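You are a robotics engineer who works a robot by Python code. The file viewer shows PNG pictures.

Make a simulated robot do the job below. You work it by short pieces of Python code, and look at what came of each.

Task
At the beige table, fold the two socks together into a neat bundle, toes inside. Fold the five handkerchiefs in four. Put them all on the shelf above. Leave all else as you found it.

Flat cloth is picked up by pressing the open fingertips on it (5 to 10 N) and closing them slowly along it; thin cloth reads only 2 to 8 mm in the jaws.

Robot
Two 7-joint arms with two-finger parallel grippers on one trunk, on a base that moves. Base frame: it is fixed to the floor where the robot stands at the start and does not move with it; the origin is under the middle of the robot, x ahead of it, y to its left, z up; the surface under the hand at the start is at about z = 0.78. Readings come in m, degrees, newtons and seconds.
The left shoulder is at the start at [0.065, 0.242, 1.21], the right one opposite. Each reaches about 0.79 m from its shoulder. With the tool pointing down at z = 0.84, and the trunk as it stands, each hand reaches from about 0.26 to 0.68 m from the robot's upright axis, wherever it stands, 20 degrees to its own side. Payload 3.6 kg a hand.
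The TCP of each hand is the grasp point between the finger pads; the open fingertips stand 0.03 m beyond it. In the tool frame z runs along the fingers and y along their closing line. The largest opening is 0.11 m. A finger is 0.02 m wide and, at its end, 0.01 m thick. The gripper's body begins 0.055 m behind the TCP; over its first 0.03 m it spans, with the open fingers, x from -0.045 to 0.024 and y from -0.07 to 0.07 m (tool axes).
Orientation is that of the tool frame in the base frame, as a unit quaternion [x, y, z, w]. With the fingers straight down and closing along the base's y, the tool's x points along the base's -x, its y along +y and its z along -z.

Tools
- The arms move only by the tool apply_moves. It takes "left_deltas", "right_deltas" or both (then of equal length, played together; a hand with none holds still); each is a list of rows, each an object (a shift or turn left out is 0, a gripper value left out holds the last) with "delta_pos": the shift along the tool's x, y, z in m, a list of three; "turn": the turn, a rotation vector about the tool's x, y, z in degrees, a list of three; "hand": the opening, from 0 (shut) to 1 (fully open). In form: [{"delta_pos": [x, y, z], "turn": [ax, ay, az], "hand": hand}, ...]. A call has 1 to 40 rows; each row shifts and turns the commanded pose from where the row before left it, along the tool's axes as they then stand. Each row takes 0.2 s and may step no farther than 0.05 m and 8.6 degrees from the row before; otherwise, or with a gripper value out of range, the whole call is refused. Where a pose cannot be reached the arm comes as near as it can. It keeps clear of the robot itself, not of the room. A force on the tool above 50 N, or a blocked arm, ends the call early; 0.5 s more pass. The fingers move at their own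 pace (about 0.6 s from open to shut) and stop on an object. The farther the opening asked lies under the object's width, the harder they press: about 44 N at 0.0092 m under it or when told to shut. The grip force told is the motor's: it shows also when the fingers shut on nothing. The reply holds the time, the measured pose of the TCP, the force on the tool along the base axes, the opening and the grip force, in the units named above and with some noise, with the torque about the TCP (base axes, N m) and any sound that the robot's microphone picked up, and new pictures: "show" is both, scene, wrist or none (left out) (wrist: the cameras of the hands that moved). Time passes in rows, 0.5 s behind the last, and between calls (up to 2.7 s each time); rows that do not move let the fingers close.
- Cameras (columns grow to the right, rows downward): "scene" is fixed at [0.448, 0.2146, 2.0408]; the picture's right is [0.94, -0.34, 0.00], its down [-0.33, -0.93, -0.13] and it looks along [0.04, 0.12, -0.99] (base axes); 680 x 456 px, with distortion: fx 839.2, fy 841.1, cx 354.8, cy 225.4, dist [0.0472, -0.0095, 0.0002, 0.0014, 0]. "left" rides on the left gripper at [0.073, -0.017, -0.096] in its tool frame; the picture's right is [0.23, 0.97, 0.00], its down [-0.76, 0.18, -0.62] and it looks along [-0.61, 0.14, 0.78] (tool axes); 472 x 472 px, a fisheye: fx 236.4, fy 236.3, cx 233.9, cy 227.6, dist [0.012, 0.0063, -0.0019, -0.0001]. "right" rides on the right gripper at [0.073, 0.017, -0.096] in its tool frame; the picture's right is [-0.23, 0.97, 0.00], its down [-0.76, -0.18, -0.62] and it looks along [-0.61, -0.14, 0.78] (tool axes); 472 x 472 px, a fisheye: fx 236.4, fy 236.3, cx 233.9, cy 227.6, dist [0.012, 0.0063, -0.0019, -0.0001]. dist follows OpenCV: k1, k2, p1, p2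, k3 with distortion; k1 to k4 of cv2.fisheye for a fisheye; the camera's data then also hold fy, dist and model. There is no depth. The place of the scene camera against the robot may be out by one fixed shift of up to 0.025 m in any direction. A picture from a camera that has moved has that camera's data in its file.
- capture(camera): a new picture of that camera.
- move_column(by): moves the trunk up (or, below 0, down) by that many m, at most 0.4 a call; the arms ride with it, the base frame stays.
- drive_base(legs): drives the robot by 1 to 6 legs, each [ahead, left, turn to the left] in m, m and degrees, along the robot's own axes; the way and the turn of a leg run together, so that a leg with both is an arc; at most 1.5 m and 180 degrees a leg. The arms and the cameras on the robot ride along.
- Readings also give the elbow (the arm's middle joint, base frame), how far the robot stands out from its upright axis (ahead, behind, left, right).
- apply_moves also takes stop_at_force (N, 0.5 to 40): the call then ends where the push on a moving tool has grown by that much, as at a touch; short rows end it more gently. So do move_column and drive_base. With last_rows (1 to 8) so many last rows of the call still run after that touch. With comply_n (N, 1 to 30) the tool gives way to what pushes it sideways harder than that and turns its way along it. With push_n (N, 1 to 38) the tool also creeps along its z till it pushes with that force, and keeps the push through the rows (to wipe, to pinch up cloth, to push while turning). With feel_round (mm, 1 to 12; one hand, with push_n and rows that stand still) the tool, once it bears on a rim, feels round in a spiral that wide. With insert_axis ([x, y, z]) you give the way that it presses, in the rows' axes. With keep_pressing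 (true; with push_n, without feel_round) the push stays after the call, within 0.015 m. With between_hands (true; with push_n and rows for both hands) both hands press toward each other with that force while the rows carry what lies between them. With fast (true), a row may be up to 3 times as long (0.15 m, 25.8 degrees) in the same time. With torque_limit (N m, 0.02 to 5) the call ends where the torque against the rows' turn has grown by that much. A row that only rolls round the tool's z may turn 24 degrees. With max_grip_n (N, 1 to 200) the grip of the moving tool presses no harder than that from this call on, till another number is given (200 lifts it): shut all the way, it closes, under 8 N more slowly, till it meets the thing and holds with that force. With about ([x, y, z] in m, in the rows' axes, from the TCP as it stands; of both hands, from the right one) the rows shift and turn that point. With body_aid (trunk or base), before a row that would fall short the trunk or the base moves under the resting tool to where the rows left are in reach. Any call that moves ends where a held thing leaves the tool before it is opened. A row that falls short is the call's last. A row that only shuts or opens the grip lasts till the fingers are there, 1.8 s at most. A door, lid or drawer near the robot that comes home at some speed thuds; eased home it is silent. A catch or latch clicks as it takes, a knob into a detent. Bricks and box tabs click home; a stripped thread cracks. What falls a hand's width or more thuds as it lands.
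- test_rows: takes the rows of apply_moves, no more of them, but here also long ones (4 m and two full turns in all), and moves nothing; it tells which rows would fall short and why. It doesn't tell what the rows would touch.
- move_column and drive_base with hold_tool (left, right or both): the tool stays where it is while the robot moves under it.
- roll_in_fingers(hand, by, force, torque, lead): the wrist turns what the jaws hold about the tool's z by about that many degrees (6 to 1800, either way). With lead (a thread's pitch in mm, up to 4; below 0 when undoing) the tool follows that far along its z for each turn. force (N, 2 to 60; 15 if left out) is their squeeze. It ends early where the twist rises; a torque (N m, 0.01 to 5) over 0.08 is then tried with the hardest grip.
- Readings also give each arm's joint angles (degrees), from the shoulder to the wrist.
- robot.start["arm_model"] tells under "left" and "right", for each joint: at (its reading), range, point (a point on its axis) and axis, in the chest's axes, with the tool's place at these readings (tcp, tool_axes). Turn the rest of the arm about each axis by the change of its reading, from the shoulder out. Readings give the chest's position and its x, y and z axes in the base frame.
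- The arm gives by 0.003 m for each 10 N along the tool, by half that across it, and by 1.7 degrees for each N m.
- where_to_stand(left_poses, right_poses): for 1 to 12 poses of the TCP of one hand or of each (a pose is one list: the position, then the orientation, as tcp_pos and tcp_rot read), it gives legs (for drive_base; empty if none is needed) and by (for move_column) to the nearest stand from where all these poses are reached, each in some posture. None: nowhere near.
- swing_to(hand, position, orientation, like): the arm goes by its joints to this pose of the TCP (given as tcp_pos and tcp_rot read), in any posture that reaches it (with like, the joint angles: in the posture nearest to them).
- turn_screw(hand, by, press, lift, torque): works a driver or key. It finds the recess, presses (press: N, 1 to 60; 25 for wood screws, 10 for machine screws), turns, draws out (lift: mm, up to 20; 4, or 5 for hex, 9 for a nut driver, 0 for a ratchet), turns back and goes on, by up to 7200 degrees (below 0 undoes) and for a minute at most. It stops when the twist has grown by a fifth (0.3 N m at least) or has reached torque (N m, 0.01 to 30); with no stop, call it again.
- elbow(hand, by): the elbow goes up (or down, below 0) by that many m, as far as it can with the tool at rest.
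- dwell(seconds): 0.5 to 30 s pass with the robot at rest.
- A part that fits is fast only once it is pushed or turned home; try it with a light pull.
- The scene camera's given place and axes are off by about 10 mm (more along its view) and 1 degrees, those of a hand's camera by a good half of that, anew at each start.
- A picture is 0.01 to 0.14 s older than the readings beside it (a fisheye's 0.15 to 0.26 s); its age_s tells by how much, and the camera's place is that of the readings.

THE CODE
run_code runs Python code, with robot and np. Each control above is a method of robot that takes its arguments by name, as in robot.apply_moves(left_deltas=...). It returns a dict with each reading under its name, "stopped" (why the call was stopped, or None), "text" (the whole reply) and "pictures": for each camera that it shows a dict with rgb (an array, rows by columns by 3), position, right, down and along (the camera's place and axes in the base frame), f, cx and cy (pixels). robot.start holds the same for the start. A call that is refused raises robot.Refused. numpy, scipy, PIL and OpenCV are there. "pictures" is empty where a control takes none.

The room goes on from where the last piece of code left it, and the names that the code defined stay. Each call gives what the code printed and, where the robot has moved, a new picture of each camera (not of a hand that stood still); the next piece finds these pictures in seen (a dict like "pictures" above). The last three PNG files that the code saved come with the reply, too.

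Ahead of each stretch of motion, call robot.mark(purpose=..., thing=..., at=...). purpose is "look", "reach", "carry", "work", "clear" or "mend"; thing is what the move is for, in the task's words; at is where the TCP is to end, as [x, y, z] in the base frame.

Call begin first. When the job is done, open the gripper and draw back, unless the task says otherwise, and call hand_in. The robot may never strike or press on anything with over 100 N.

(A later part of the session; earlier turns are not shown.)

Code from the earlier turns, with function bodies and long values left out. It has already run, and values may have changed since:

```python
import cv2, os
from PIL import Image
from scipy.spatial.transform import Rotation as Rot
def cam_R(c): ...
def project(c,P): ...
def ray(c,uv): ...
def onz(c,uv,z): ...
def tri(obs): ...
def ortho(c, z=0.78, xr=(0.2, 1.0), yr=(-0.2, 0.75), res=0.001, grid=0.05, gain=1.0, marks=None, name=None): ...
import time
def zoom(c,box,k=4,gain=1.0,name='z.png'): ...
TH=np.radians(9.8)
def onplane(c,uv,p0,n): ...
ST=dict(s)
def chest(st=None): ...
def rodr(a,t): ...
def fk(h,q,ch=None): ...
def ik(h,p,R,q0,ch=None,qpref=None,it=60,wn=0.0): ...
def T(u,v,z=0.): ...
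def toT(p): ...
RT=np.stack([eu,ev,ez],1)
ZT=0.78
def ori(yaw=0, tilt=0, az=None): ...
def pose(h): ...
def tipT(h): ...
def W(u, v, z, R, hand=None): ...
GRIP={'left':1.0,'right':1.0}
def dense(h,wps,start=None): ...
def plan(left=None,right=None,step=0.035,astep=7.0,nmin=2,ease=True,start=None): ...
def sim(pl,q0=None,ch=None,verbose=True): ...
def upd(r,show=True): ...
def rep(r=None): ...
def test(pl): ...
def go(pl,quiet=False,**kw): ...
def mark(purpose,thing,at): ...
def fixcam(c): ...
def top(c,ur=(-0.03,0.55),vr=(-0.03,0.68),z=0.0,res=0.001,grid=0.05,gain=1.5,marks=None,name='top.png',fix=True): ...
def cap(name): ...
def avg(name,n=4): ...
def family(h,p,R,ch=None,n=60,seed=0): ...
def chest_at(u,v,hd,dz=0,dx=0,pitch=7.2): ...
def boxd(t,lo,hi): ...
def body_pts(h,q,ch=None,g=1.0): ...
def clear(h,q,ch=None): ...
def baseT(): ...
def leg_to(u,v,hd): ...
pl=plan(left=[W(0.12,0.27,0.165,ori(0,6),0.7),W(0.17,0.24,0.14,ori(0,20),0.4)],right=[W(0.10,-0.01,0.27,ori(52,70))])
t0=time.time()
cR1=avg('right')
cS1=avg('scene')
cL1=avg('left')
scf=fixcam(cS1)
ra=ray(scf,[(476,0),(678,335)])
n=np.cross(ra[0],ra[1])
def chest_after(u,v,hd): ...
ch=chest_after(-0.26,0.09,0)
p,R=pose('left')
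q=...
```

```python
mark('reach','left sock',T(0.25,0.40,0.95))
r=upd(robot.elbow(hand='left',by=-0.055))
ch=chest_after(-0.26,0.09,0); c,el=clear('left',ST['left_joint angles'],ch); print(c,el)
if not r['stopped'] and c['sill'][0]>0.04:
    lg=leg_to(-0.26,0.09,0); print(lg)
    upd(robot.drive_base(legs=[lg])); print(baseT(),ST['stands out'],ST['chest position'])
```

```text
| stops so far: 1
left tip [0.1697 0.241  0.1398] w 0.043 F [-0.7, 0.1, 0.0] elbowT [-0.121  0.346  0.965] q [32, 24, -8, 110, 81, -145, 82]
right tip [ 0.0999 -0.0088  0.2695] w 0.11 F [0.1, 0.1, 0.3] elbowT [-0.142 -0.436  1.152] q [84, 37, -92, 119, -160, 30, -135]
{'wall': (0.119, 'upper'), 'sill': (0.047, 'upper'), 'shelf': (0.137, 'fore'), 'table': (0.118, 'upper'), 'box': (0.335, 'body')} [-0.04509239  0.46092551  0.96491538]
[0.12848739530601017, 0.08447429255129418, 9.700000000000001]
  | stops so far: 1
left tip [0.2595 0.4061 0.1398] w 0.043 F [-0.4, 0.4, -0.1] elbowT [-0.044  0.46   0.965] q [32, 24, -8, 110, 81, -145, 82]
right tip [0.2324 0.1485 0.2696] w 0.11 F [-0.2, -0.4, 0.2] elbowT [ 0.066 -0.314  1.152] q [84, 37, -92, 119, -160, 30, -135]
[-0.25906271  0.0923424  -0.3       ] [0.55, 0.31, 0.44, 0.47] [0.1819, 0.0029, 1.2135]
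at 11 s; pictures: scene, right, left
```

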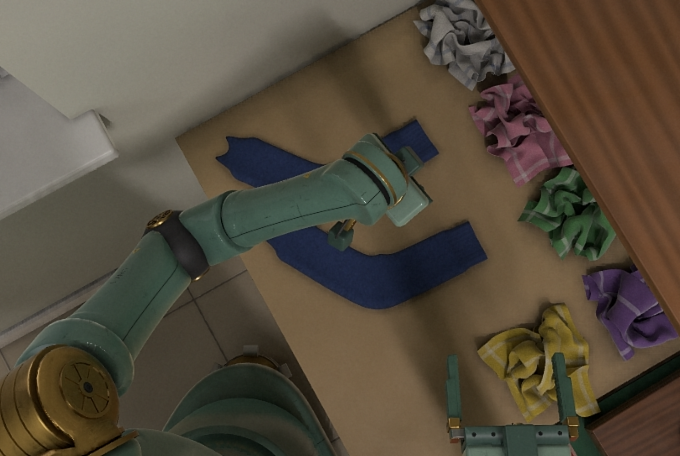

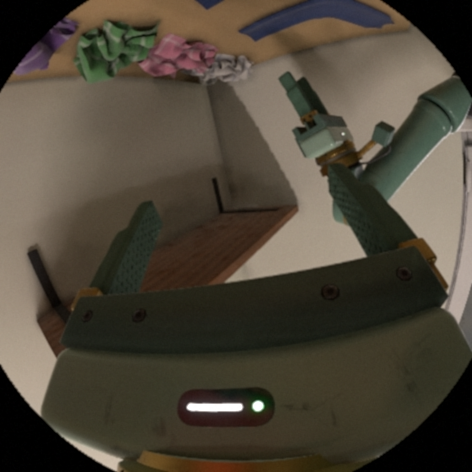

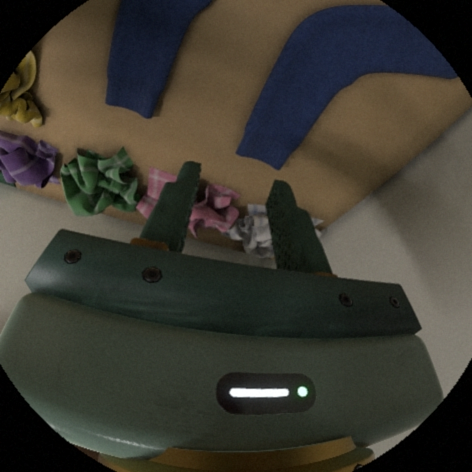

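```python
def body_pts(h,q,ch=None,g=1.0):
    p,R,pts,axs=fk(h,q,ch)
    S=[]
    for t in np.linspace(0.3,1,4): S.append((pts[1]+(pts[3]-pts[1])*t,0.072,'upper'))
    for t,r in zip(np.linspace(0.2,1,5),(0.07,0.06,0.05,0.05,0.055)): S.append((pts[3]+(pts[5]-pts[3])*t,r,'fore'))
    S.append((pts[6],0.05,'wrist')); S.append((p-0.11*R[:,2],0.045,'wrist'))
    for y in (-0.062,0,0.062):
        for x in (-0.03,0.01):
            for z in (-0.07,-0.10): S.append((p+R@np.array([x,y,z]),0.018,'body'))
    S.append((p+R@np.array([0.08,-0.017 if h=='left' else 0.017,-0.105]),0.025,'cam'))
    return S,pts
c=avg('scene'); p,R=pose('right')
im=zoom(c,(420,330,620,456),5,1.6,None)
for sy in (-1,1):
  for y in (0.055,0.065):
    for x in (-0.01,):
        uv=project(fixcam(c),p+R@np.array([x,sy*y,0.03])); cv2.drawMarker(im,(int((uv[0]-420+0.5)*5),int((uv[1]-330+0.5)*5)),(255,0,0),cv2.MARKER_CROSS,8,1)
Image.fromarray(im).save('z1.png')
def tiltby(R,tilt,az):
    a=TH+np.radians(az); return Rot.from_rotvec(np.radians(tilt)*np.array([np.sin(a),-np.cos(a),0])).as_matrix()@R
def dirv(az): return np.array([np.cos(np.radians(az)),np.sin(np.radians(az))])
GA=np.array([0.083,0.563]); GB=np.array([0.0853,0.418])
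RA=ori(39,20); RB=ori(32,20)
pl1=plan(left=[W(0.13,0.50,0.10,ori(30,20),0.35),W(*GA,0.025,RA,0.33)],right=[W(0.12,-0.02,0.20,ori(58,52))])
q=sim(pl1)
st={'left':W(*GA,0.0,RA)[:2]}
pl2=plan(left=[W(*(GA+0.08*dirv(-37)),0.11,tiltby(RA,15,-37)),W(*(GA+0.18*dirv(-37)),0.28,tiltby(RA,40,-37)),W(*(GB+0.265*dirv(-44)),0.31,tiltby(RB,45,-44))],start=st)
q=sim(pl2,q0=q)
st={'left':(pl2['left']['p'][-1],pl2['left']['R'][-1])}
pl3=plan(left=[W(*(GB+0.13*dirv(-44)),0.145,tiltby(RB,25,-44)),W(*GB,0.01,RB)],start=st)
q=sim(pl3,q0=q)
```

```text
left n 10 err 0.0000 q [ -11.   26.   22.  121.   58. -113.   70.] elbowT [-0.254  0.481  0.94 ] {'wall': (0.027, 'body'), 'sill': (0.012, 'upper'), 'shelf': (0.136, 'fore'), 'table': (0.098, 'body'), 'box': (0.337, 'body')}
right n 10 err 0.0093 q [  93.   70. -111.  143. -151.   35. -150.] elbowT [-0.063 -0.431  1.191] {'wall': (0.53, 'body'), 'sill': (0.497, 'body'), 'shelf': (0.123, 'body'), 'table': (0.193, 'cam'), 'box': (0.145, 'body')}
left n 18 err 0.0000 q [  43.   16.  -19.  130.   70. -129.  124.] elbowT [0.007 0.411 0.981] {'wall': (0.027, 'body'), 'sill': (-0.006, 'upper'), 'shelf': (0.112, 'body'), 'table': (0.073, 'body'), 'box': (0.319, 'cam')}
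left n 13 err 0.0000 q [  -7.   39.  -14.  130.   52. -113.  102.] elbowT [-0.224  0.528  0.966] {'wall': (0.052, 'upper'), 'sill': (-0.02, 'upper'), 'shelf': (0.112, 'body'), 'table': (0.083, 'body'), 'box': (0.311, 'body')}
at 11 s; pictures: z1.png
```

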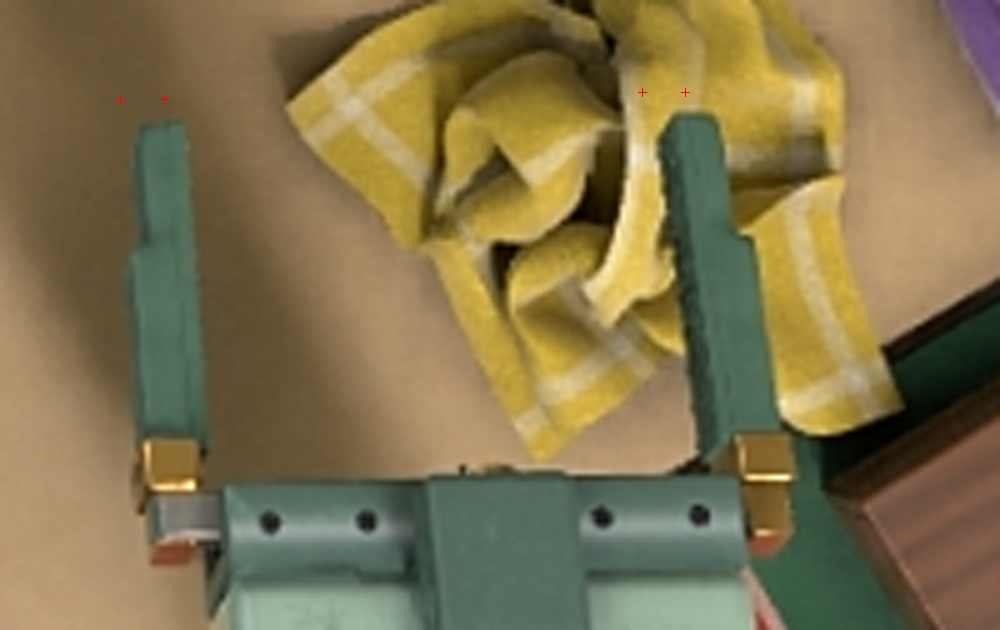

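```python
def swivel(h,q,dv,ch=None):
    # move the elbow along its circle by dv in table v, tool at rest
    q=np.array(q,float); p,R,pts,_=fk(h,q,ch); v0=toT(pts[3])[1]
    for i in range(200):
        pp,RR,pts,axs=fk(h,q,ch)
        if (toT(pts[3])[1]-v0-dv)*np.sign(dv)>=0: break
        J=np.r_[np.cross(axs,pp-pts).T,axs.T]; nv=np.linalg.svd(J)[2][-1]
        if (toT(fk(h,q+nv,ch)[2][3])[1]-toT(pts[3])[1])*dv<0: nv=-nv
        q,e,ea,pts=ik(h,p,R,q+nv*2,ch)
    return q
def endp(pl): return {h:(d['p'][-1],d['R'][-1]) for h,d in pl.items()}
for dv in (-0.001,-0.05,-0.09):
  for lt in (20,10):
    print('dv',dv,'lt',lt)
    RA=ori(39,lt); RB=ori(32,lt)
    q={'left':swivel('left',ST['left_joint angles'],dv)}
    pl1=plan(left=[W(0.13,0.50,0.10,ori(30,20),0.35),W(*GA,0.0,RA,0.33)])
    q=sim(pl1,q0=q)
    pl2=plan(left=[W(*(GA+0.12*dirv(-37)),0.11,tiltby(RA,20,-37)),W(*(GA+0.24*dirv(-37)),0.26,tiltby(RA,45,-37)),W(*(GB+0.265*dirv(-44)),0.31,tiltby(RB,55,-44))],start=endp(pl1))
    q=sim(pl2,q0=q)
    pl3=plan(left=[W(*(GB+0.13*dirv(-44)),0.145,tiltby(RB,30,-44)),W(*GB,0.01,RB)],start=endp(pl2))
    q=sim(pl3,q0=q)
```

```text
dv -0.001 lt 20
left n 10 err 0.0000 q [ -12.   24.   21.  118.   53. -107.   66.] elbowT [-0.257  0.472  0.936] {'wall': (0.027, 'body'), 'sill': (0.019, 'upper'), 'shelf': (0.136, 'fore'), 'table': (0.073, 'body'), 'box': (0.337, 'body')}
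left n 18 err 0.0000 q [  32.    4.   -9.  134.   56. -116.  104.] elbowT [-0.036  0.354  0.94 ] {'wall': (0.027, 'body'), 'sill': (0.024, 'fore'), 'shelf': (0.117, 'body'), 'table': (0.073, 'body'), 'box': (0.316, 'cam')}
left n 13 err 0.0000 q [ -10.   24.   -4.  130.   47. -118.   88.] elbowT [-0.247  0.462  0.93 ] {'wall': (0.118, 'upper'), 'sill': (0.052, 'upper'), 'shelf': (0.126, 'body'), 'table': (0.083, 'body'), 'box': (0.316, 'cam')}
dv -0.001 lt 10
left n 10 err 0.0000 q [  -5.   26.   22.  112.   67. -122.   71.] elbowT [-0.224  0.483  0.936] {'wall': (0.015, 'body'), 'sill': (0.014, 'fore'), 'shelf': (0.136, 'fore'), 'table': (0.079, 'body'), 'box': (0.337, 'body')}
left n 18 err 0.0000 q [  36.    8.   -5.  129.   74. -122.  107.] elbowT [-0.017  0.378  0.955] {'wall': (0.015, 'body'), 'sill': (0.014, 'fore'), 'shelf': (0.104, 'body'), 'table': (0.079, 'body'), 'box': (0.339, 'cam')}
left n 13 err 0.0000 q [  -4.   25.   -2.  126.   66. -131.   95.] elbowT [-0.217  0.469  0.929] {'wall': (0.111, 'upper'), 'sill': (0.047, 'upper'), 'shelf': (0.111, 'body'), 'table': (0.089, 'body'), 'box': (0.329, 'body')}
dv -0.05 lt 20
left n 10 err 0.0001 q [  -9.   19.   24.  118.   51. -109.   61.] elbowT [-0.25   0.447  0.924] {'wall': (0.027, 'body'), 'sill': (0.029, 'fore'), 'shelf': (0.136, 'fore'), 'table': (0.073, 'body'), 'box': (0.337, 'body')}
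left n 18 err 0.0000 q [  31.   -2.   -5.  134.   55. -119.   99.] elbowT [-0.039  0.32   0.938] {'wall': (0.027, 'body'), 'sill': (0.029, 'fore'), 'shelf': (0.117, 'body'), 'table': (0.073, 'body'), 'box': (0.316, 'cam')}
left n 13 err 0.0000 q [ -10.   18.   -0.  130.   44. -119.   81.] elbowT [-0.252  0.43   0.919] {'wall': (0.15, 'upper'), 'sill': (0.087, 'upper'), 'shelf': (0.126, 'body'), 'table': (0.083, 'body'), 'box': (0.316, 'cam')}
dv -0.05 lt 10
left n 10 err 0.0001 q [  -2.   20.   26.  112.   64. -126.   67.] elbowT [-0.212  0.453  0.921] {'wall': (0.015, 'body'), 'sill': (0.021, 'fore'), 'shelf': (0.136, 'fore'), 'table': (0.079, 'body'), 'box': (0.337, 'body')}
left n 18 err 0.0000 q [  36.   -1.    0.  129.   74. -129.  104.] elbowT [-0.017  0.331  0.951] {'wall': (0.015, 'body'), 'sill': (0.021, 'fore'), 'shelf': (0.104, 'body'), 'table': (0.079, 'body'), 'box': (0.339, 'cam')}
left n 13 err 0.0000 q [  -4.   16.    4.  126.   62. -136.   88.] elbowT [-0.219  0.421  0.911] {'wall': (0.157, 'body'), 'sill': (0.097, 'upper'), 'shelf': (0.111, 'body'), 'table': (0.087, 'upper'), 'box': (0.329, 'body')}
dv -0.09 lt 20
left n 10 err 0.0026 q [  -6.   11.   29.  118.   47. -112.   54.] elbowT [-0.234  0.411  0.91 ] {'wall': (0.027, 'body'), 'sill': (0.036, 'fore'), 'shelf': (0.136, 'fore'), 'table': (0.073, 'body'), 'box': (0.337, 'body')}
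left n 18 err 0.0000 q [  31.  -13.    1.  134.   51. -123.   89.] elbowT [-0.045  0.264  0.944] {'wall': (0.027, 'body'), 'sill': (0.036, 'fore'), 'shelf': (0.117, 'body'), 'table': (0.073, 'body'), 'box': (0.316, 'cam')}
left n 13 err 0.0000 q [ -10.    7.    5.  130.   39. -119.   70.] elbowT [-0.254  0.378  0.907] {'wall': (0.167, 'body'), 'sill': (0.132, 'body'), 'shelf': (0.126, 'body'), 'table': (0.083, 'body'), 'box': (0.316, 'cam')}
dv -0.09 lt 10
left n 10 err 0.0025 q [   3.   10.   33.  112.   57. -131.   59.] elbowT [-0.188  0.407  0.906] {'wall': (0.015, 'body'), 'sill': (0.031, 'fore'), 'shelf': (0.136, 'fore'), 'table': (0.079, 'body'), 'box': (0.337, 'body')}
left n 18 err 0.0001 q [  38.  -22.   13.  129.   68. -144.   91.] elbowT [-0.018  0.225  0.976] {'wall': (0.015, 'body'), 'sill': (0.031, 'fore'), 'shelf': (0.104, 'body'), 'table': (0.079, 'body'), 'box': (0.313, 'upper')}
left n 13 err 0.0002 q [  -1.    0.   13.  126.   52. -139.   72.] elbowT [-0.21   0.342  0.899] {'wall': (0.157, 'body'), 'sill': (0.134, 'body'), 'shelf': (0.111, 'body'), 'table': (0.089, 'body'), 'box': (0.313, 'upper')}
at 11 s; pictures: none, as the robot has not moved
```

```python
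RA=ori(39,27); RB=ori(32,20)
mark('reach','left sock (toe)',W(*GA,0.0,RA)[0])
r=upd(robot.elbow(hand='left',by=-0.019))
pl1=plan(left=[W(0.15,0.49,0.10,ori(28,25),0.36),W(*GA,0.03,RA,0.33)],right=[W(0.15,0.0,0.20,ori(52,50))])
q=sim(pl1); test(pl1)
```

```text
| stops so far: 1
left tip [0.2593 0.4051 0.1403] w 0.043 F [-0.7, 0.1, -0.1] elbowT [-0.041  0.417  0.949] q [32, 15, -1, 110, 78, -153, 78]
right tip [0.2325 0.1475 0.2694] w 0.11 F [-0.2, 0.0, 0.0] elbowT [ 0.066 -0.314  1.152] q [85, 37, -92, 119, -160, 30, -135]
left n 10 err 0.0000 q [ -15.   22.   23.  125.   47. -104.   65.] elbowT [-0.273  0.462  0.936] {'wall': (0.035, 'body'), 'sill': (0.037, 'fore'), 'shelf': (0.136, 'fore'), 'table': (0.089, 'cam'), 'box': (0.337, 'body')}
right n 10 err 0.0001 q [  90.   61. -105.  141. -157.   46. -142.] elbowT [-0.021 -0.408  1.181] {'wall': (0.53, 'body'), 'sill': (0.498, 'body'), 'shelf': (0.123, 'body'), 'table': (0.201, 'cam'), 'box': (0.145, 'body')}
test: every row is in reach
at 12 s; pictures: scene
```

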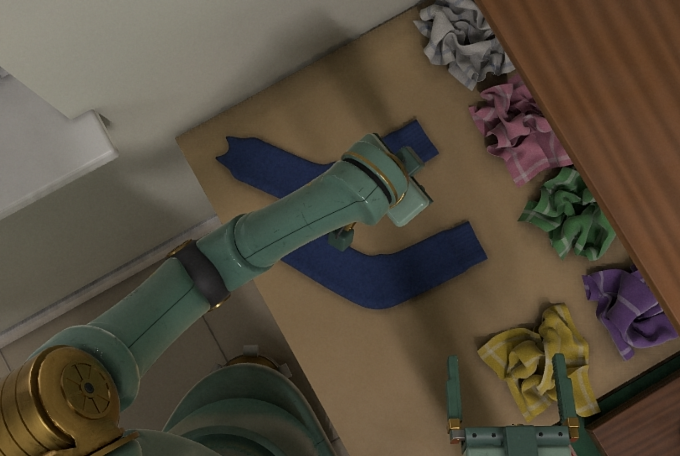

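```python
GA2=GA+0.004*dirv(39)
pl1=plan(left=[W(0.15,0.49,0.10,ori(28,25),0.36),W(*GA2,0.026,RA,0.33)],right=[W(0.15,0.0,0.20,ori(52,50))])
r=go(pl1)
def handview(h,c=None,half=0.08,res=0.0003,z=0.0,name='hv.png',gain=1.3,center=None,extra=None):
    c=c or avg(h,3); t=tipT(h) if center is None else center; p,R=pose(h); w=ST[h+'_width']
    mk=[toT(p+R@np.array([x,s_*y,0.03]))[:2] for s_ in(-1,1) for y in (w/2,w/2+0.01) for x in(-0.01,0.01)]
    return top(c,ur=(t[0]-half,t[0]+half),vr=(t[1]-half,t[1]+half),res=res,z=z,grid=0.02,gain=gain,marks=mk+list(extra or []),name=name)
handview('left',z=0.003);
```

```text
| left joints allow a turn about the tool's z of: [290.0, -90.0]
  | right joints allow a turn about the tool's z of: [360.0, -40.0]
  | stops so far: 1
left tip [0.0848 0.5663 0.0261] w 0.037 F [0.0, 0.2, 0.3] elbowT [-0.278  0.49   0.952] q [-17, 28, 20, 124, 48, -100, 70]
right tip [ 0.1497 -0.0004  0.201 ] w 0.11 F [0.1, 0.3, 0.3] elbowT [-0.024 -0.409  1.176] q [87, 61, -102, 141, -156, 47, -145]
at 14 s; pictures: scene, right, left, hv.png
```

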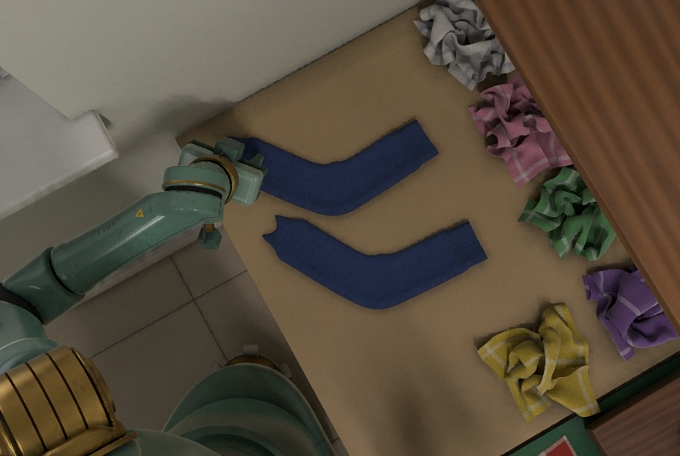

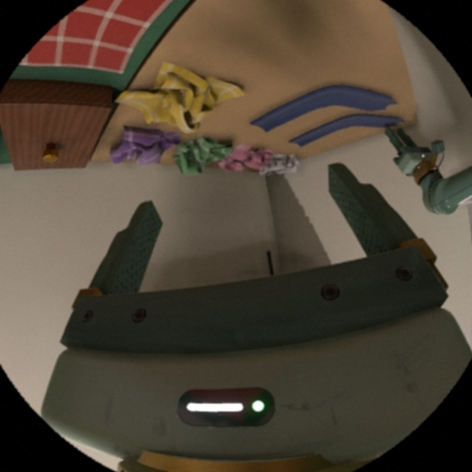

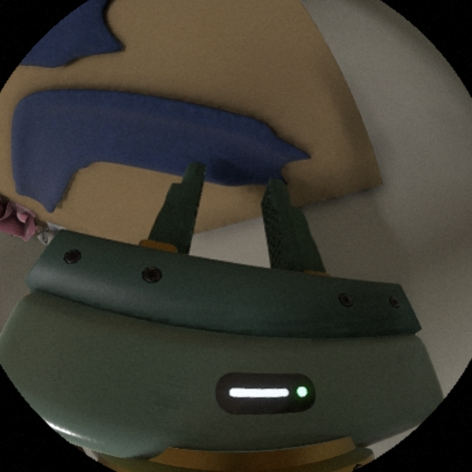

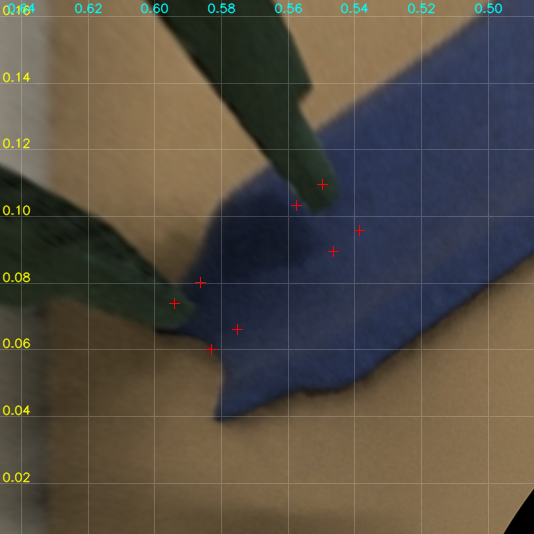

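```python
def line_rows(h,dT,n,hand=None):
    p,R=pose(h); d=R.T@(RT@np.array(dT,float))/n
    rows=[{'delta_pos':[float(x) for x in d]} for _ in range(n)]
    if hand is not None:
        for i,rw in enumerate(rows): rw['hand']=float(GRIP[h]+(hand-GRIP[h])*(i+1)/n)
    return rows
def downax(h):
    p,R=pose(h); return [float(x) for x in R.T@np.array([0,0,-1.])]
d=0.006*dirv(-51)+0.002*dirv(219)
rows=line_rows('left',[d[0],d[1],-0.008],2)+line_rows('left',[0,0,-0.03],8)
r=upd(robot.apply_moves(left_deltas=rows,stop_at_force=4))
print(r['text'])
```

```text
STOPPED: stopped in row 7 (left hand): the force on the tool changed by as much as was asked; the commanded pose now lies on the row's line, as far along as the tool got
  | left joints allow a turn about the tool's z of: [290.0, -90.0]
  | stops so far: 1
  | stopped in row 7 (left hand): the force on the tool changed by as much as was asked; the commanded pose now lies on the row's line, as far along as the tool got
left tip [0.0879 0.5593 0.008 ] w 0.037 F [-0.6, 0.4, 2.7] elbowT [-0.277  0.484  0.948] q [-17, 27, 18, 122, 44, -97, 69]
right tip [ 0.1497 -0.0003  0.2011] w 0.11 F [0.3, 0.1, 0.1] elbowT [-0.024 -0.409  1.176] q [87, 61, -102, 141, -156, 47, -145]
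time: 16.0
left_tcp_pos: [0.3894, 0.5017, 0.8147]
left_tcp_rot: [-0.401, 0.885, 0.099, 0.214]
left_force: [-0.6, 0.4, 2.7]
left_ft_torque: [0.0, -0.1, -0.04]
left_width: 0.037
left_grasp_force: 0.1
left_joint angles: [-16.6, 26.7, 17.5, 121.7, 43.8, -97.0, 68.7]
left_elbow: [0.0519, 0.3759, 0.9481]
right_tcp_pos: [0.5437, -0.0491, 1.0003]
right_tcp_rot: [-0.467, 0.776, 0.217, 0.364]
right_force: [0.3, 0.1, 0.1]
right_ft_torque: [-0.01, 0.02, 0.02]
right_width: 0.11
right_grasp_force: 0.1
right_joint angles: [87.4, 61.4, -101.6, 141.0, -156.3, 47.3, -144.6]
right_elbow: [0.4531, -0.4611, 1.176]
left joints allow a turn about the tool's z of: [290.0, -90.0]
trunk travel left (down, up): [-0.327, 0.436]
robot x, y, heading: [0.1358, -0.0072, 9.5]
stands out: [0.47, 0.31, 0.5, 0.57]
chest position: [0.1814, 0.0018, 1.2131]
chest axes: [[0.9783, 0.1653, -0.1248], [-0.1666, 0.986, 0.0002], [0.1231, 0.0205, 0.9922]]
stops so far: 1
stopped in row 7 (left hand): the force on the tool changed by as much as was asked; the commanded pose now lies on the row's line, as far along as the tool got
at 16 s; pictures: scene, left
```

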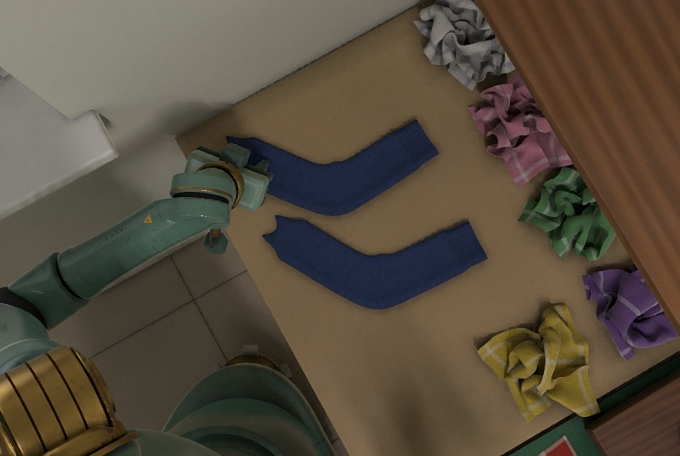

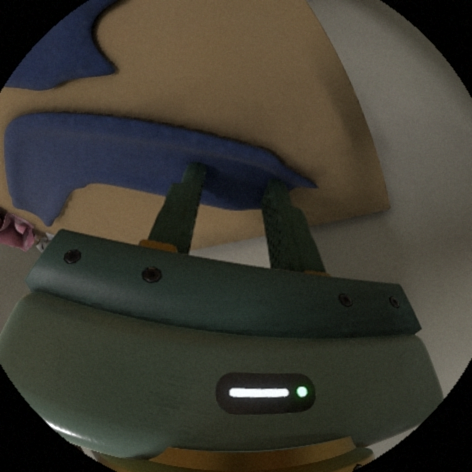

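```python
def pinch_rows(h,n=8,pre=2):
    g=GRIP[h]
    return [{'hand':g} for _ in range(pre)]+[{'hand':float(g*(1-(i+1)/n))} for i in range(n)]
r=upd(robot.apply_moves(left_deltas=pinch_rows('left'),push_n=7)); GRIP['left']=0.0
print(ST['left_grasp_force'],ST['time'])
zoom(avg('left',3),(130,100,350,270),4,1.5,'z1.png');
```

```text
| left joints allow a turn about the tool's z of: [290.0, -90.0]
  | stops so far: 1
left tip [0.0889 0.5607 0.0079] w 0.0035 F [-0.9, 0.7, 8.3] elbowT [-0.277  0.483  0.948] q [-16, 26, 18, 121, 43, -96, 69]
right tip [ 0.1495 -0.0005  0.2013] w 0.11 F [0.3, 0.1, -0.2] elbowT [-0.024 -0.409  1.176] q [87, 61, -102, 141, -156, 47, -145]
6.5 27.9
at 28 s; pictures: scene, left, z1.png
```

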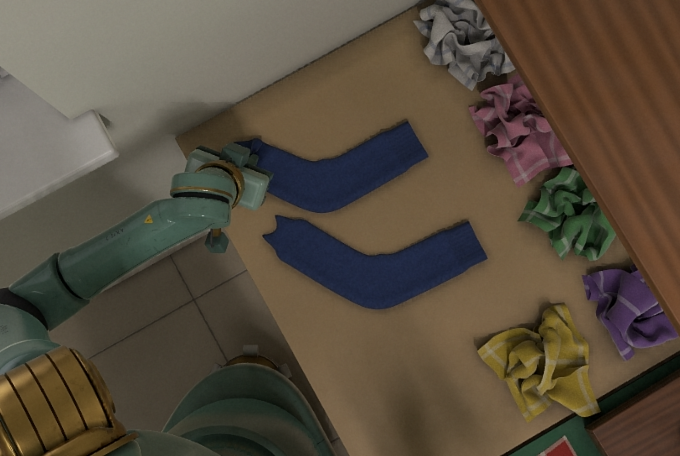

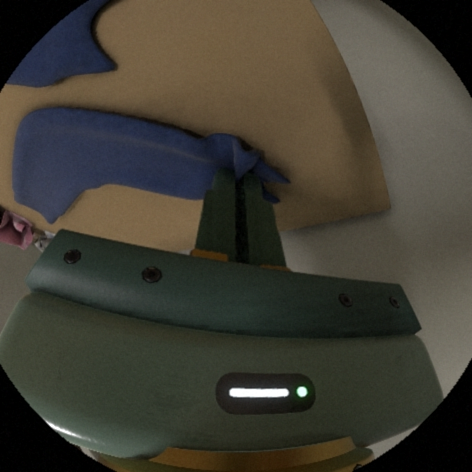

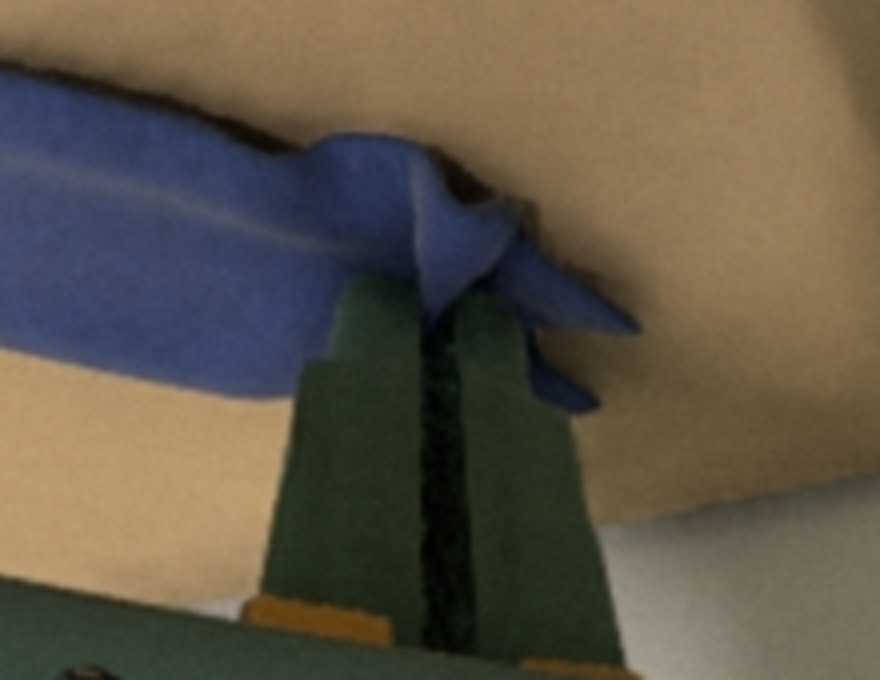

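```python
G0=tipT('left')[:2]; RA=pose('left')[1]
RB=ori(32,27)
pl2=plan(left=[W(*(G0+0.11*dirv(-35)),0.125,tiltby(RA,20,-37)),W(*(G0+0.22*dirv(-35)),0.28,tiltby(RA,42,-37)),W(*(GB+0.265*dirv(-44)),0.315,tiltby(RB,50,-44))],step=0.03)
q=sim(pl2); test(pl2)
mark('carry','left sock, onto the right sock',pl2['left']['p'][-1])
r=go(pl2); print(ST['left_grasp_force'])
```

```text
left n 20 err 0.0002 q [  35.    8.  -17.  134.   51. -121.  113.] elbowT [-0.022  0.371  0.952] {'wall': (0.038, 'body'), 'sill': (0.026, 'fore'), 'shelf': (0.123, 'body'), 'table': (0.066, 'cam'), 'box': (0.305, 'cam')}
test: every row is in reach
  | left joints allow a turn about the tool's z of: [360.0, -50.0]
  | stops so far: 1
left tip [0.2762 0.2359 0.3122] w 0.0033 F [-0.6, -0.2, -0.2] elbowT [-0.022  0.374  0.951] q [35, 9, -17, 134, 51, -121, 114]
right tip [ 1.50e-01 -2.00e-04  2.01e-01] w 0.11 F [0.5, 0.0, 0.2] elbowT [-0.024 -0.409  1.176] q [87, 61, -102, 141, -156, 47, -145]
5.5
at 33 s; pictures: scene, left
```

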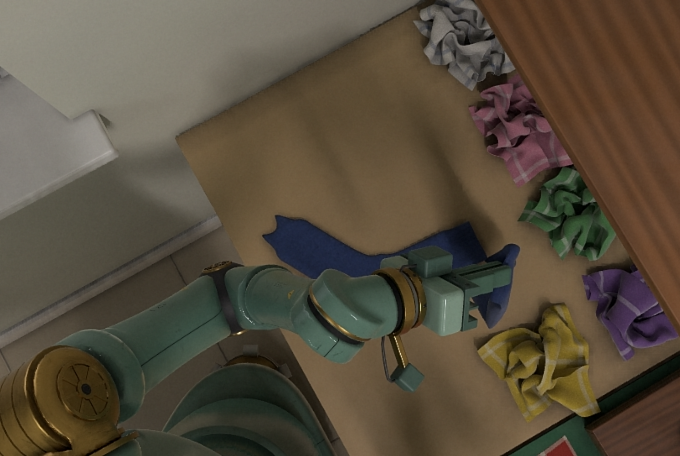

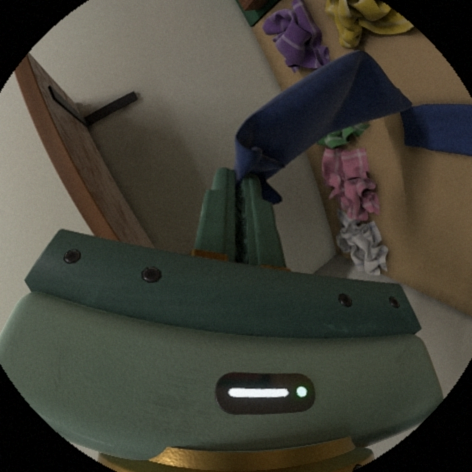

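```python
cR=avg('right'); cL=avg('left'); cS=avg('scene')
zoom(cR,(170,50,400,280),4,1.6,'z1.png'); zoom(cL,(220,20,472,220),4,1.8,'z2.png'); zoom(cS,(420,200,560,350),5,2,'z3.png');
```

```text
at 36 s; pictures: z1.png, z2.png, z3.png
```

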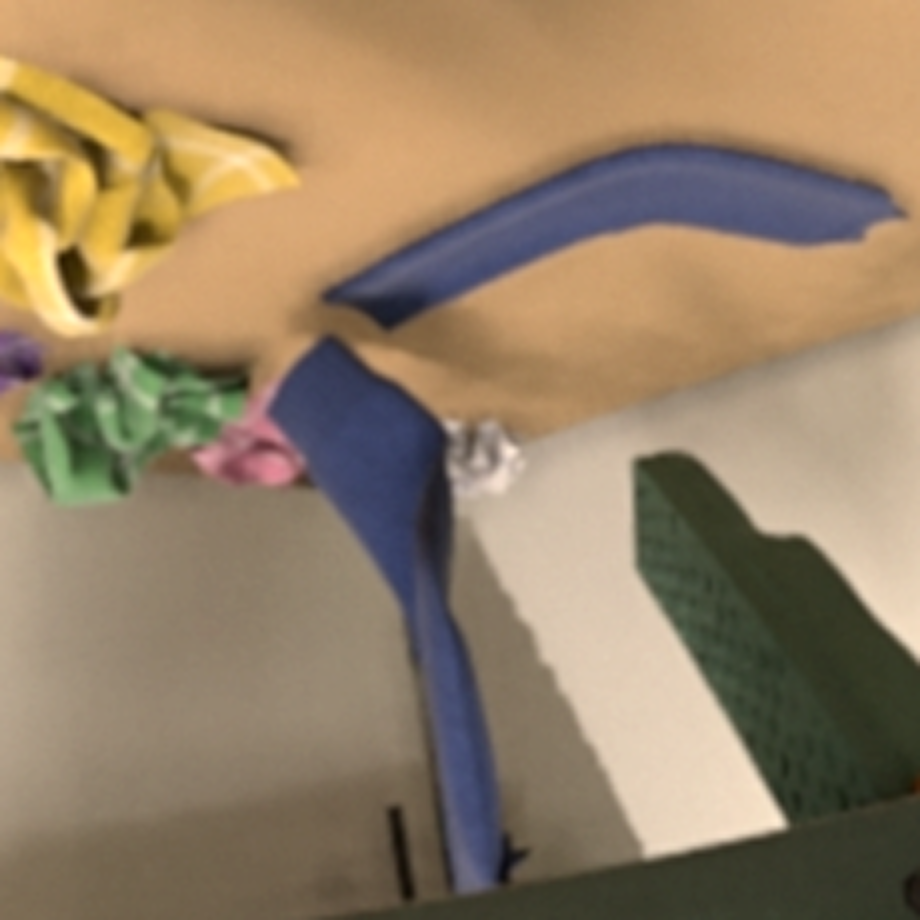

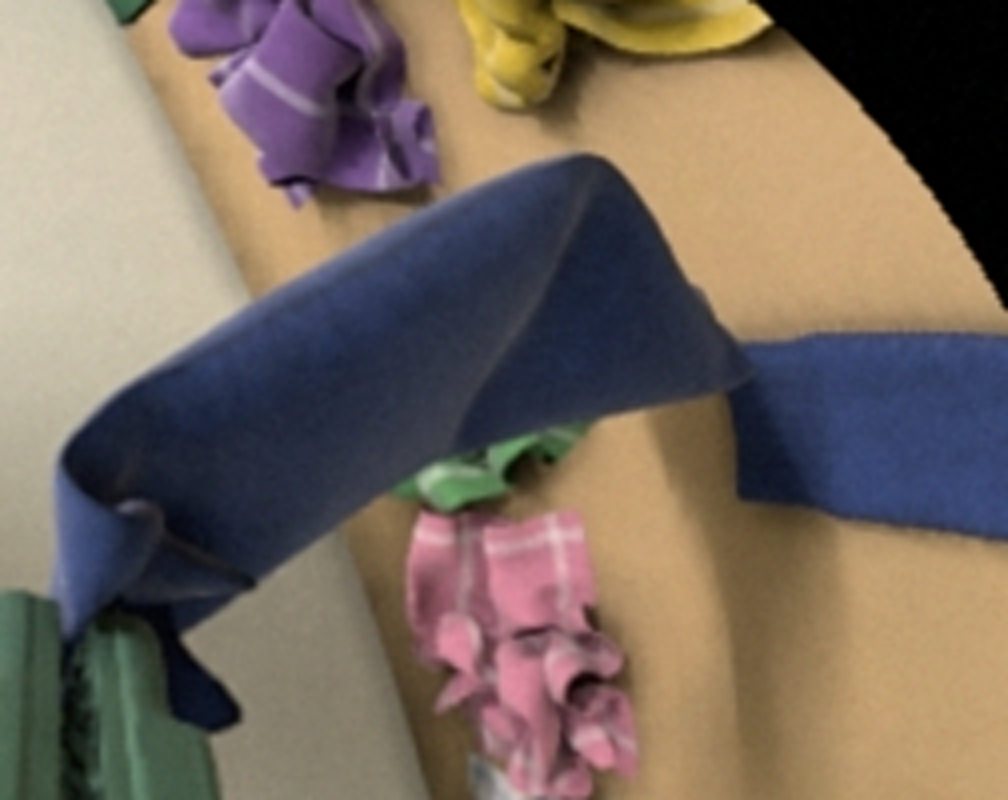

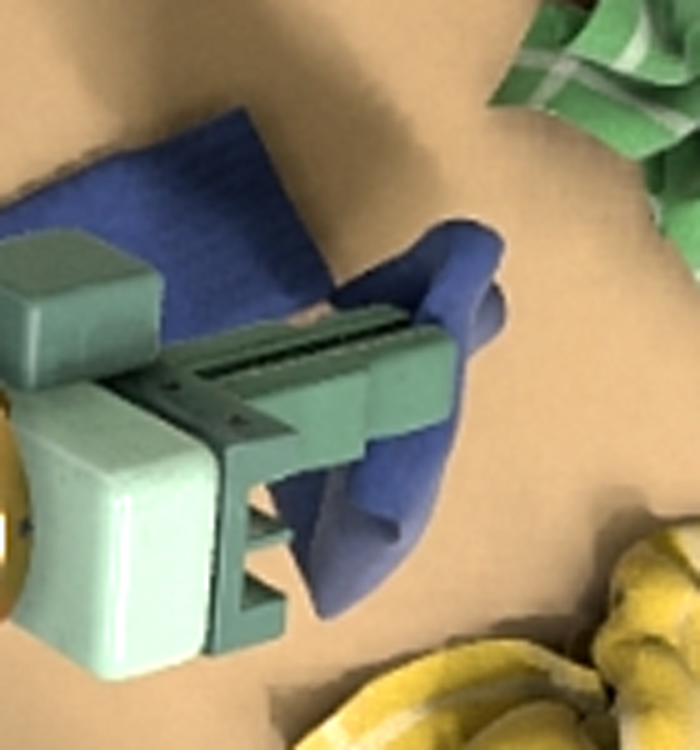

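```python
def zp(box,k,p): return (np.array(p,float)+0.5)/k-0.5+np.array(box[:2])
def Tz(p):
    t=toT(p); t[...,2]-=ZT; return t
bR=(170,50);bL=(220,20);bS=(420,200)
Rp={'low':zp(bR,4,(331,335)),'other':zp(bR,4,(269,412)),'heel':zp(bR,4,(445,440))}
Lp={'a':zp(bL,4,(697,285)),'b':zp(bL,4,(753,376)),'heel':zp(bL,4,(590,155))}
Sp={'s1':zp(bS,5,(330,300)),'s2':zp(bS,5,(503,320)),'heel':zp(bS,5,(325,615)),'s3':zp(bS,5,(270,487))}
for a,pa in Rp.items():
    for b,pb in Lp.items():
        P,e=tri([(cR,pa),(cL,pb)])
        if max(e)<0.008: print('R',a,'L',b,Tz(P).round(3),np.round(e,4),((project(fixcam(cS),P)-bS)*5).round())
    for b,pb in Sp.items():
        P,e=tri([(cR,pa),(fixcam(cS),pb)])
        if max(e)<0.008: print('R',a,'S',b,Tz(P).round(3),np.round(e,4),((project(cL,P)-bL)*4).round())
```

```text
R low L a [0.301 0.226 0.046] [0.0027 0.0027] [329. 390.]
R low S s1 [0.316 0.249 0.032] [0.0006 0.0006] [701. 350.]
R low S heel [0.261 0.174 0.073] [0.002 0.002] [722. 107.]
R low S s3 [0.276 0.207 0.056] [0.0066 0.0066] [740. 222.]
R other L heel [0.301 0.177 0.09 ] [0.0003 0.0003] [443. 532.]
R other S s2 [0.347 0.222 0.068] [0.004 0.004] [559. 308.]
R heel L b [0.262 0.244 0.108] [0.0003 0.0003] [206. 385.]
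R heel S s3 [0.254 0.217 0.117] [0.008 0.008] [733. 272.]
at 36 s; pictures: none, as the robot has not moved
```

```python
GBf=np.array([0.0995,0.400]); S0=np.array([0.297,0.255])
def layw(h):
    f=(h-0.012)/(0.274-0.012); return W(*(GBf+(S0-GBf)*f),h,tiltby(RB,50*f,-44))
pl=plan(left=[W(0.294,0.252,0.288,tiltby(RB,50,-44)),layw(0.262),layw(0.21),layw(0.16)],step=0.018)
sim(pl); mark('carry','left sock, onto the right sock',W(*GBf,0.012,RB)[0]); go(pl)
cR=avg('right',3); zoom(cR,(200,50,420,220),4,1.6,'z1.png'); top(seen['scene'] if False else avg('scene',3),ur=(0,0.42),vr=(0.1,0.52),res=0.0006,gain=2,name='z2.png');
```

```text
left n 13 err 0.0001 q [  13.   24.  -14.  137.   50. -115.  105.] elbowT [-0.132  0.454  0.928] {'wall': (0.126, 'upper'), 'sill': (0.061, 'upper'), 'shelf': (0.111, 'body'), 'table': (0.097, 'upper'), 'box': (0.286, 'cam')}
  | left joints allow a turn about the tool's z of: [320.0, -70.0]
  | stops so far: 1
left tip [0.211  0.3176 0.1599] w 0.0033 F [-0.6, 0.1, 0.0] elbowT [-0.134  0.453  0.927] q [13, 24, -14, 137, 50, -115, 104]
right tip [ 0.15   -0.0003  0.201 ] w 0.11 F [0.5, 0.1, 0.1] elbowT [-0.024 -0.409  1.176] q [87, 61, -102, 141, -156, 47, -145]
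at 39 s; pictures: scene, left, z1.png, z2.png
```

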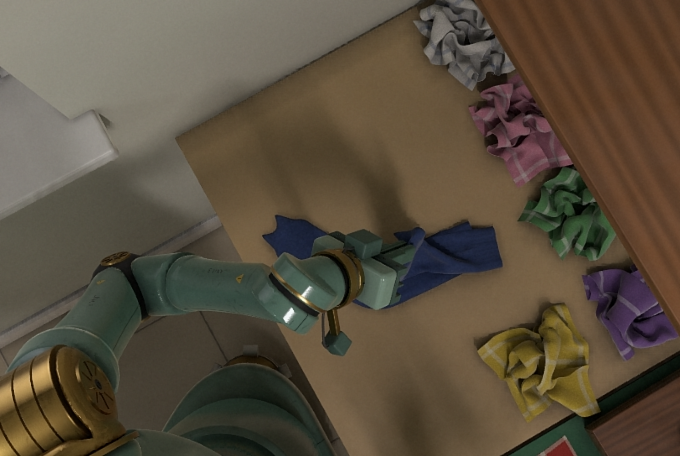

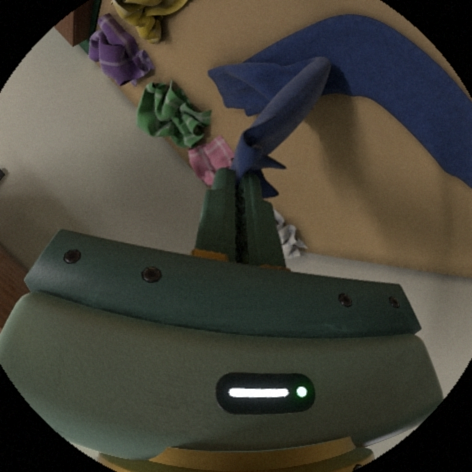

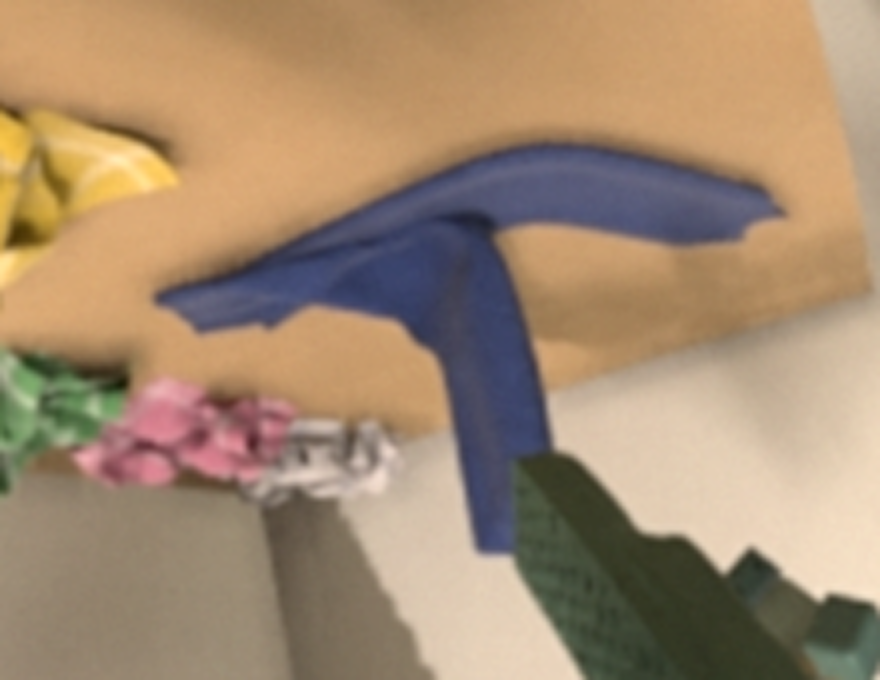

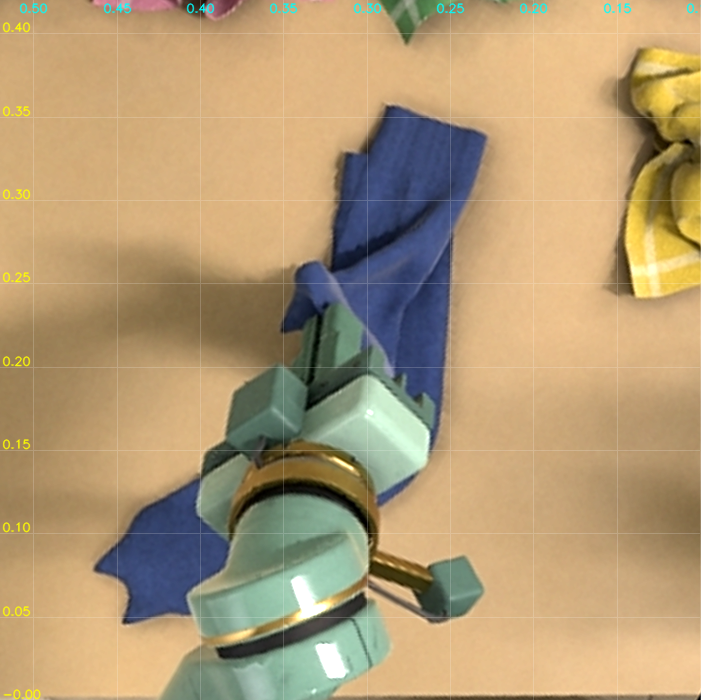

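```python
pl=plan(left=[W(0.165,0.325,0.128,tiltby(RB,20,-44)),W(0.125,0.345,0.085,tiltby(RB,13,-44)),W(0.105,0.38,0.045,tiltby(RB,6,-44))],step=0.018)
sim(pl); go(pl)
cR=avg('right',3); zoom(cR,(200,50,420,220),4,1.6,'z1.png'); top(avg('scene',3),ur=(0,0.42),vr=(0.1,0.52),res=0.0006,gain=2,name='z2.png');
```

```text
left n 12 err 0.0001 q [  -6.   34.  -17.  137.   41. -114.  104.] elbowT [-0.225  0.501  0.947] {'wall': (0.079, 'upper'), 'sill': (0.01, 'upper'), 'shelf': (0.203, 'body'), 'table': (0.102, 'cam'), 'box': (0.3, 'body')}
  | left joints allow a turn about the tool's z of: [320.0, -90.0]
  | stops so far: 1
left tip [0.1045 0.3806 0.0448] w 0.0032 F [-0.7, 0.1, -0.1] elbowT [-0.227  0.503  0.949] q [-6, 34, -17, 137, 41, -113, 104]
right tip [ 1.500e-01 -2.000e-04  2.012e-01] w 0.11 F [0.4, 0.1, -0.1] elbowT [-0.024 -0.409  1.176] q [87, 61, -102, 141, -156, 47, -145]
at 42 s; pictures: scene, left, z1.png, z2.png
```

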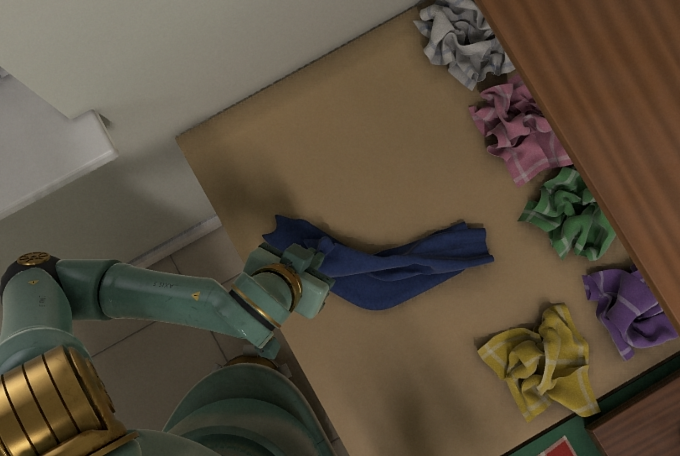

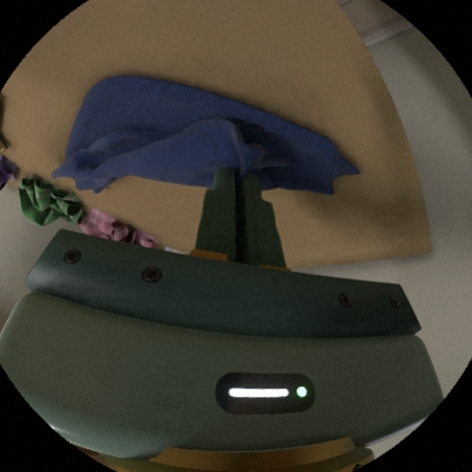

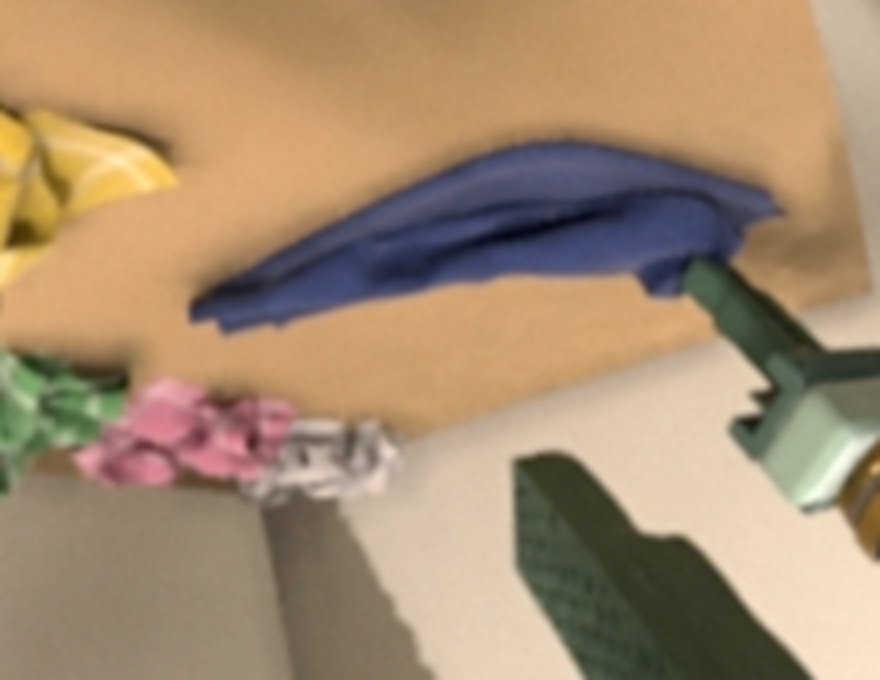

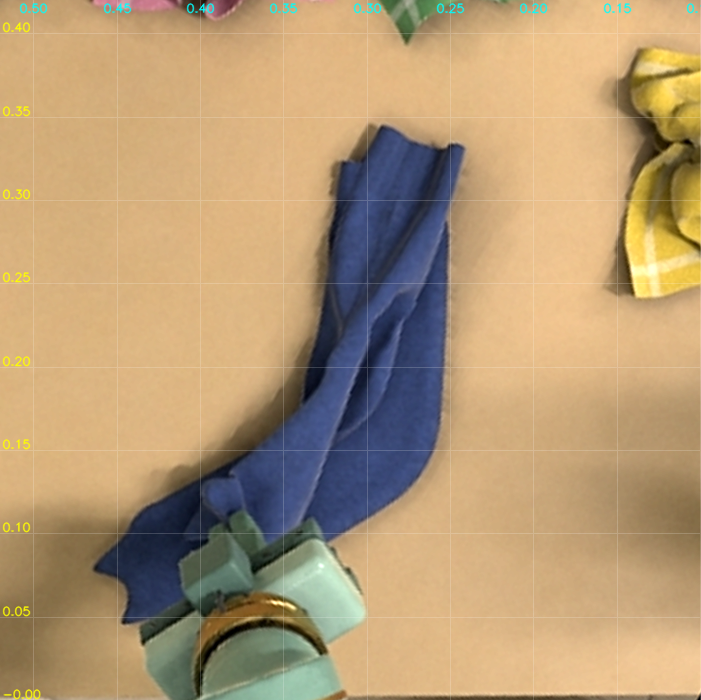

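```python
def minclear(pl,q0=None):
    worst={}; err=0
    for h,d in pl.items():
        q=np.array((q0 or {}).get(h,ST[h+'_joint angles']),float)
        for p,R in zip(d['p'],d['R']):
            q,e,ea,pts=ik(h,p,R,q); err=max(err,e+ea*0.002)
            c,el=clear(h,q)
            for k in c:
                if k not in worst or c[k][0]<worst[k][0]: worst[k]=c[k]+(h,)
    return worst,err
def sgo(pl,lim=dict(wall=0.025,sill=0.025,shelf=0.015,table=0.01,box=0.015),maxerr=0.004,**kw):
    w,err=minclear(pl)
    bad={k:v for k,v in w.items() if v[0]<lim.get(k,0)}
    if bad or err>maxerr:
        sim(pl); raise RuntimeError('not run: %s err %.4f'%(bad,err))
    return go(pl,**kw)
def elbow_to_v(h,v):
    q=np.array(ST[h+'_joint angles']); e0=toT(fk(h,q)[2][3]); q2=swivel(h,q,v-e0[1]); e1=toT(fk(h,q2)[2][3])
    print('elbow by',round(e1[2]-e0[2],4),e1.round(3))
    return upd(robot.elbow(hand=h,by=float(e1[2]-e0[2])))
mark('mend','left sock, creased heel',W(0.17,0.265,0.17,RB)[0])
elbow_to_v('left',0.42)
pl=plan(left=[W(0.15,0.33,0.125,tiltby(RB,15,-44)),W(0.205,0.275,0.19,tiltby(RB,28,-44)),W(0.185,0.255,0.165,tiltby(RB,24,-44)),W(0.15,0.275,0.125,tiltby(RB,16,-44))],step=0.02)
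sim(pl); sgo(pl)
cR=avg('right',3); zoom(cR,(200,50,420,220),4,1.6,'z1.png'); top(avg('scene',3),ur=(0,0.42),vr=(0.1,0.52),res=0.0006,gain=2,name='z2.png');
```

```text
elbow by -0.0329 [-0.256  0.418  0.916]
  | stops so far: 1
left tip [0.1046 0.3793 0.0452] w 0.0032 F [-0.7, 0.1, 0.5] elbowT [-0.251  0.431  0.918] q [-10, 19, -8, 137, 36, -114, 87]
right tip [ 0.1498 -0.0004  0.2009] w 0.11 F [0.4, -0.1, -0.3] elbowT [-0.024 -0.409  1.175] q [88, 61, -102, 141, -156, 47, -145]
left n 17 err 0.0001 q [   5.    2.  -19.  140.   35. -133.   97.] elbowT [-0.178  0.336  0.897] {'wall': (0.148, 'upper'), 'sill': (0.085, 'upper'), 'shelf': (0.192, 'body'), 'table': (0.102, 'cam'), 'box': (0.256, 'body')}
  | left joints allow a turn about the tool's z of: [340.0, -10.0]
  | stops so far: 1
left tip [0.151  0.2754 0.1254] w 0.0032 F [-0.4, -0.5, 0.4] elbowT [-0.177  0.333  0.898] q [5, 1, -19, 139, 34, -134, 97]
right tip [ 0.15   -0.0004  0.2011] w 0.11 F [0.2, 0.0, -0.1] elbowT [-0.024 -0.409  1.176] q [88, 61, -102, 141, -156, 47, -145]
at 47 s; pictures: scene, left, z1.png, z2.png
```

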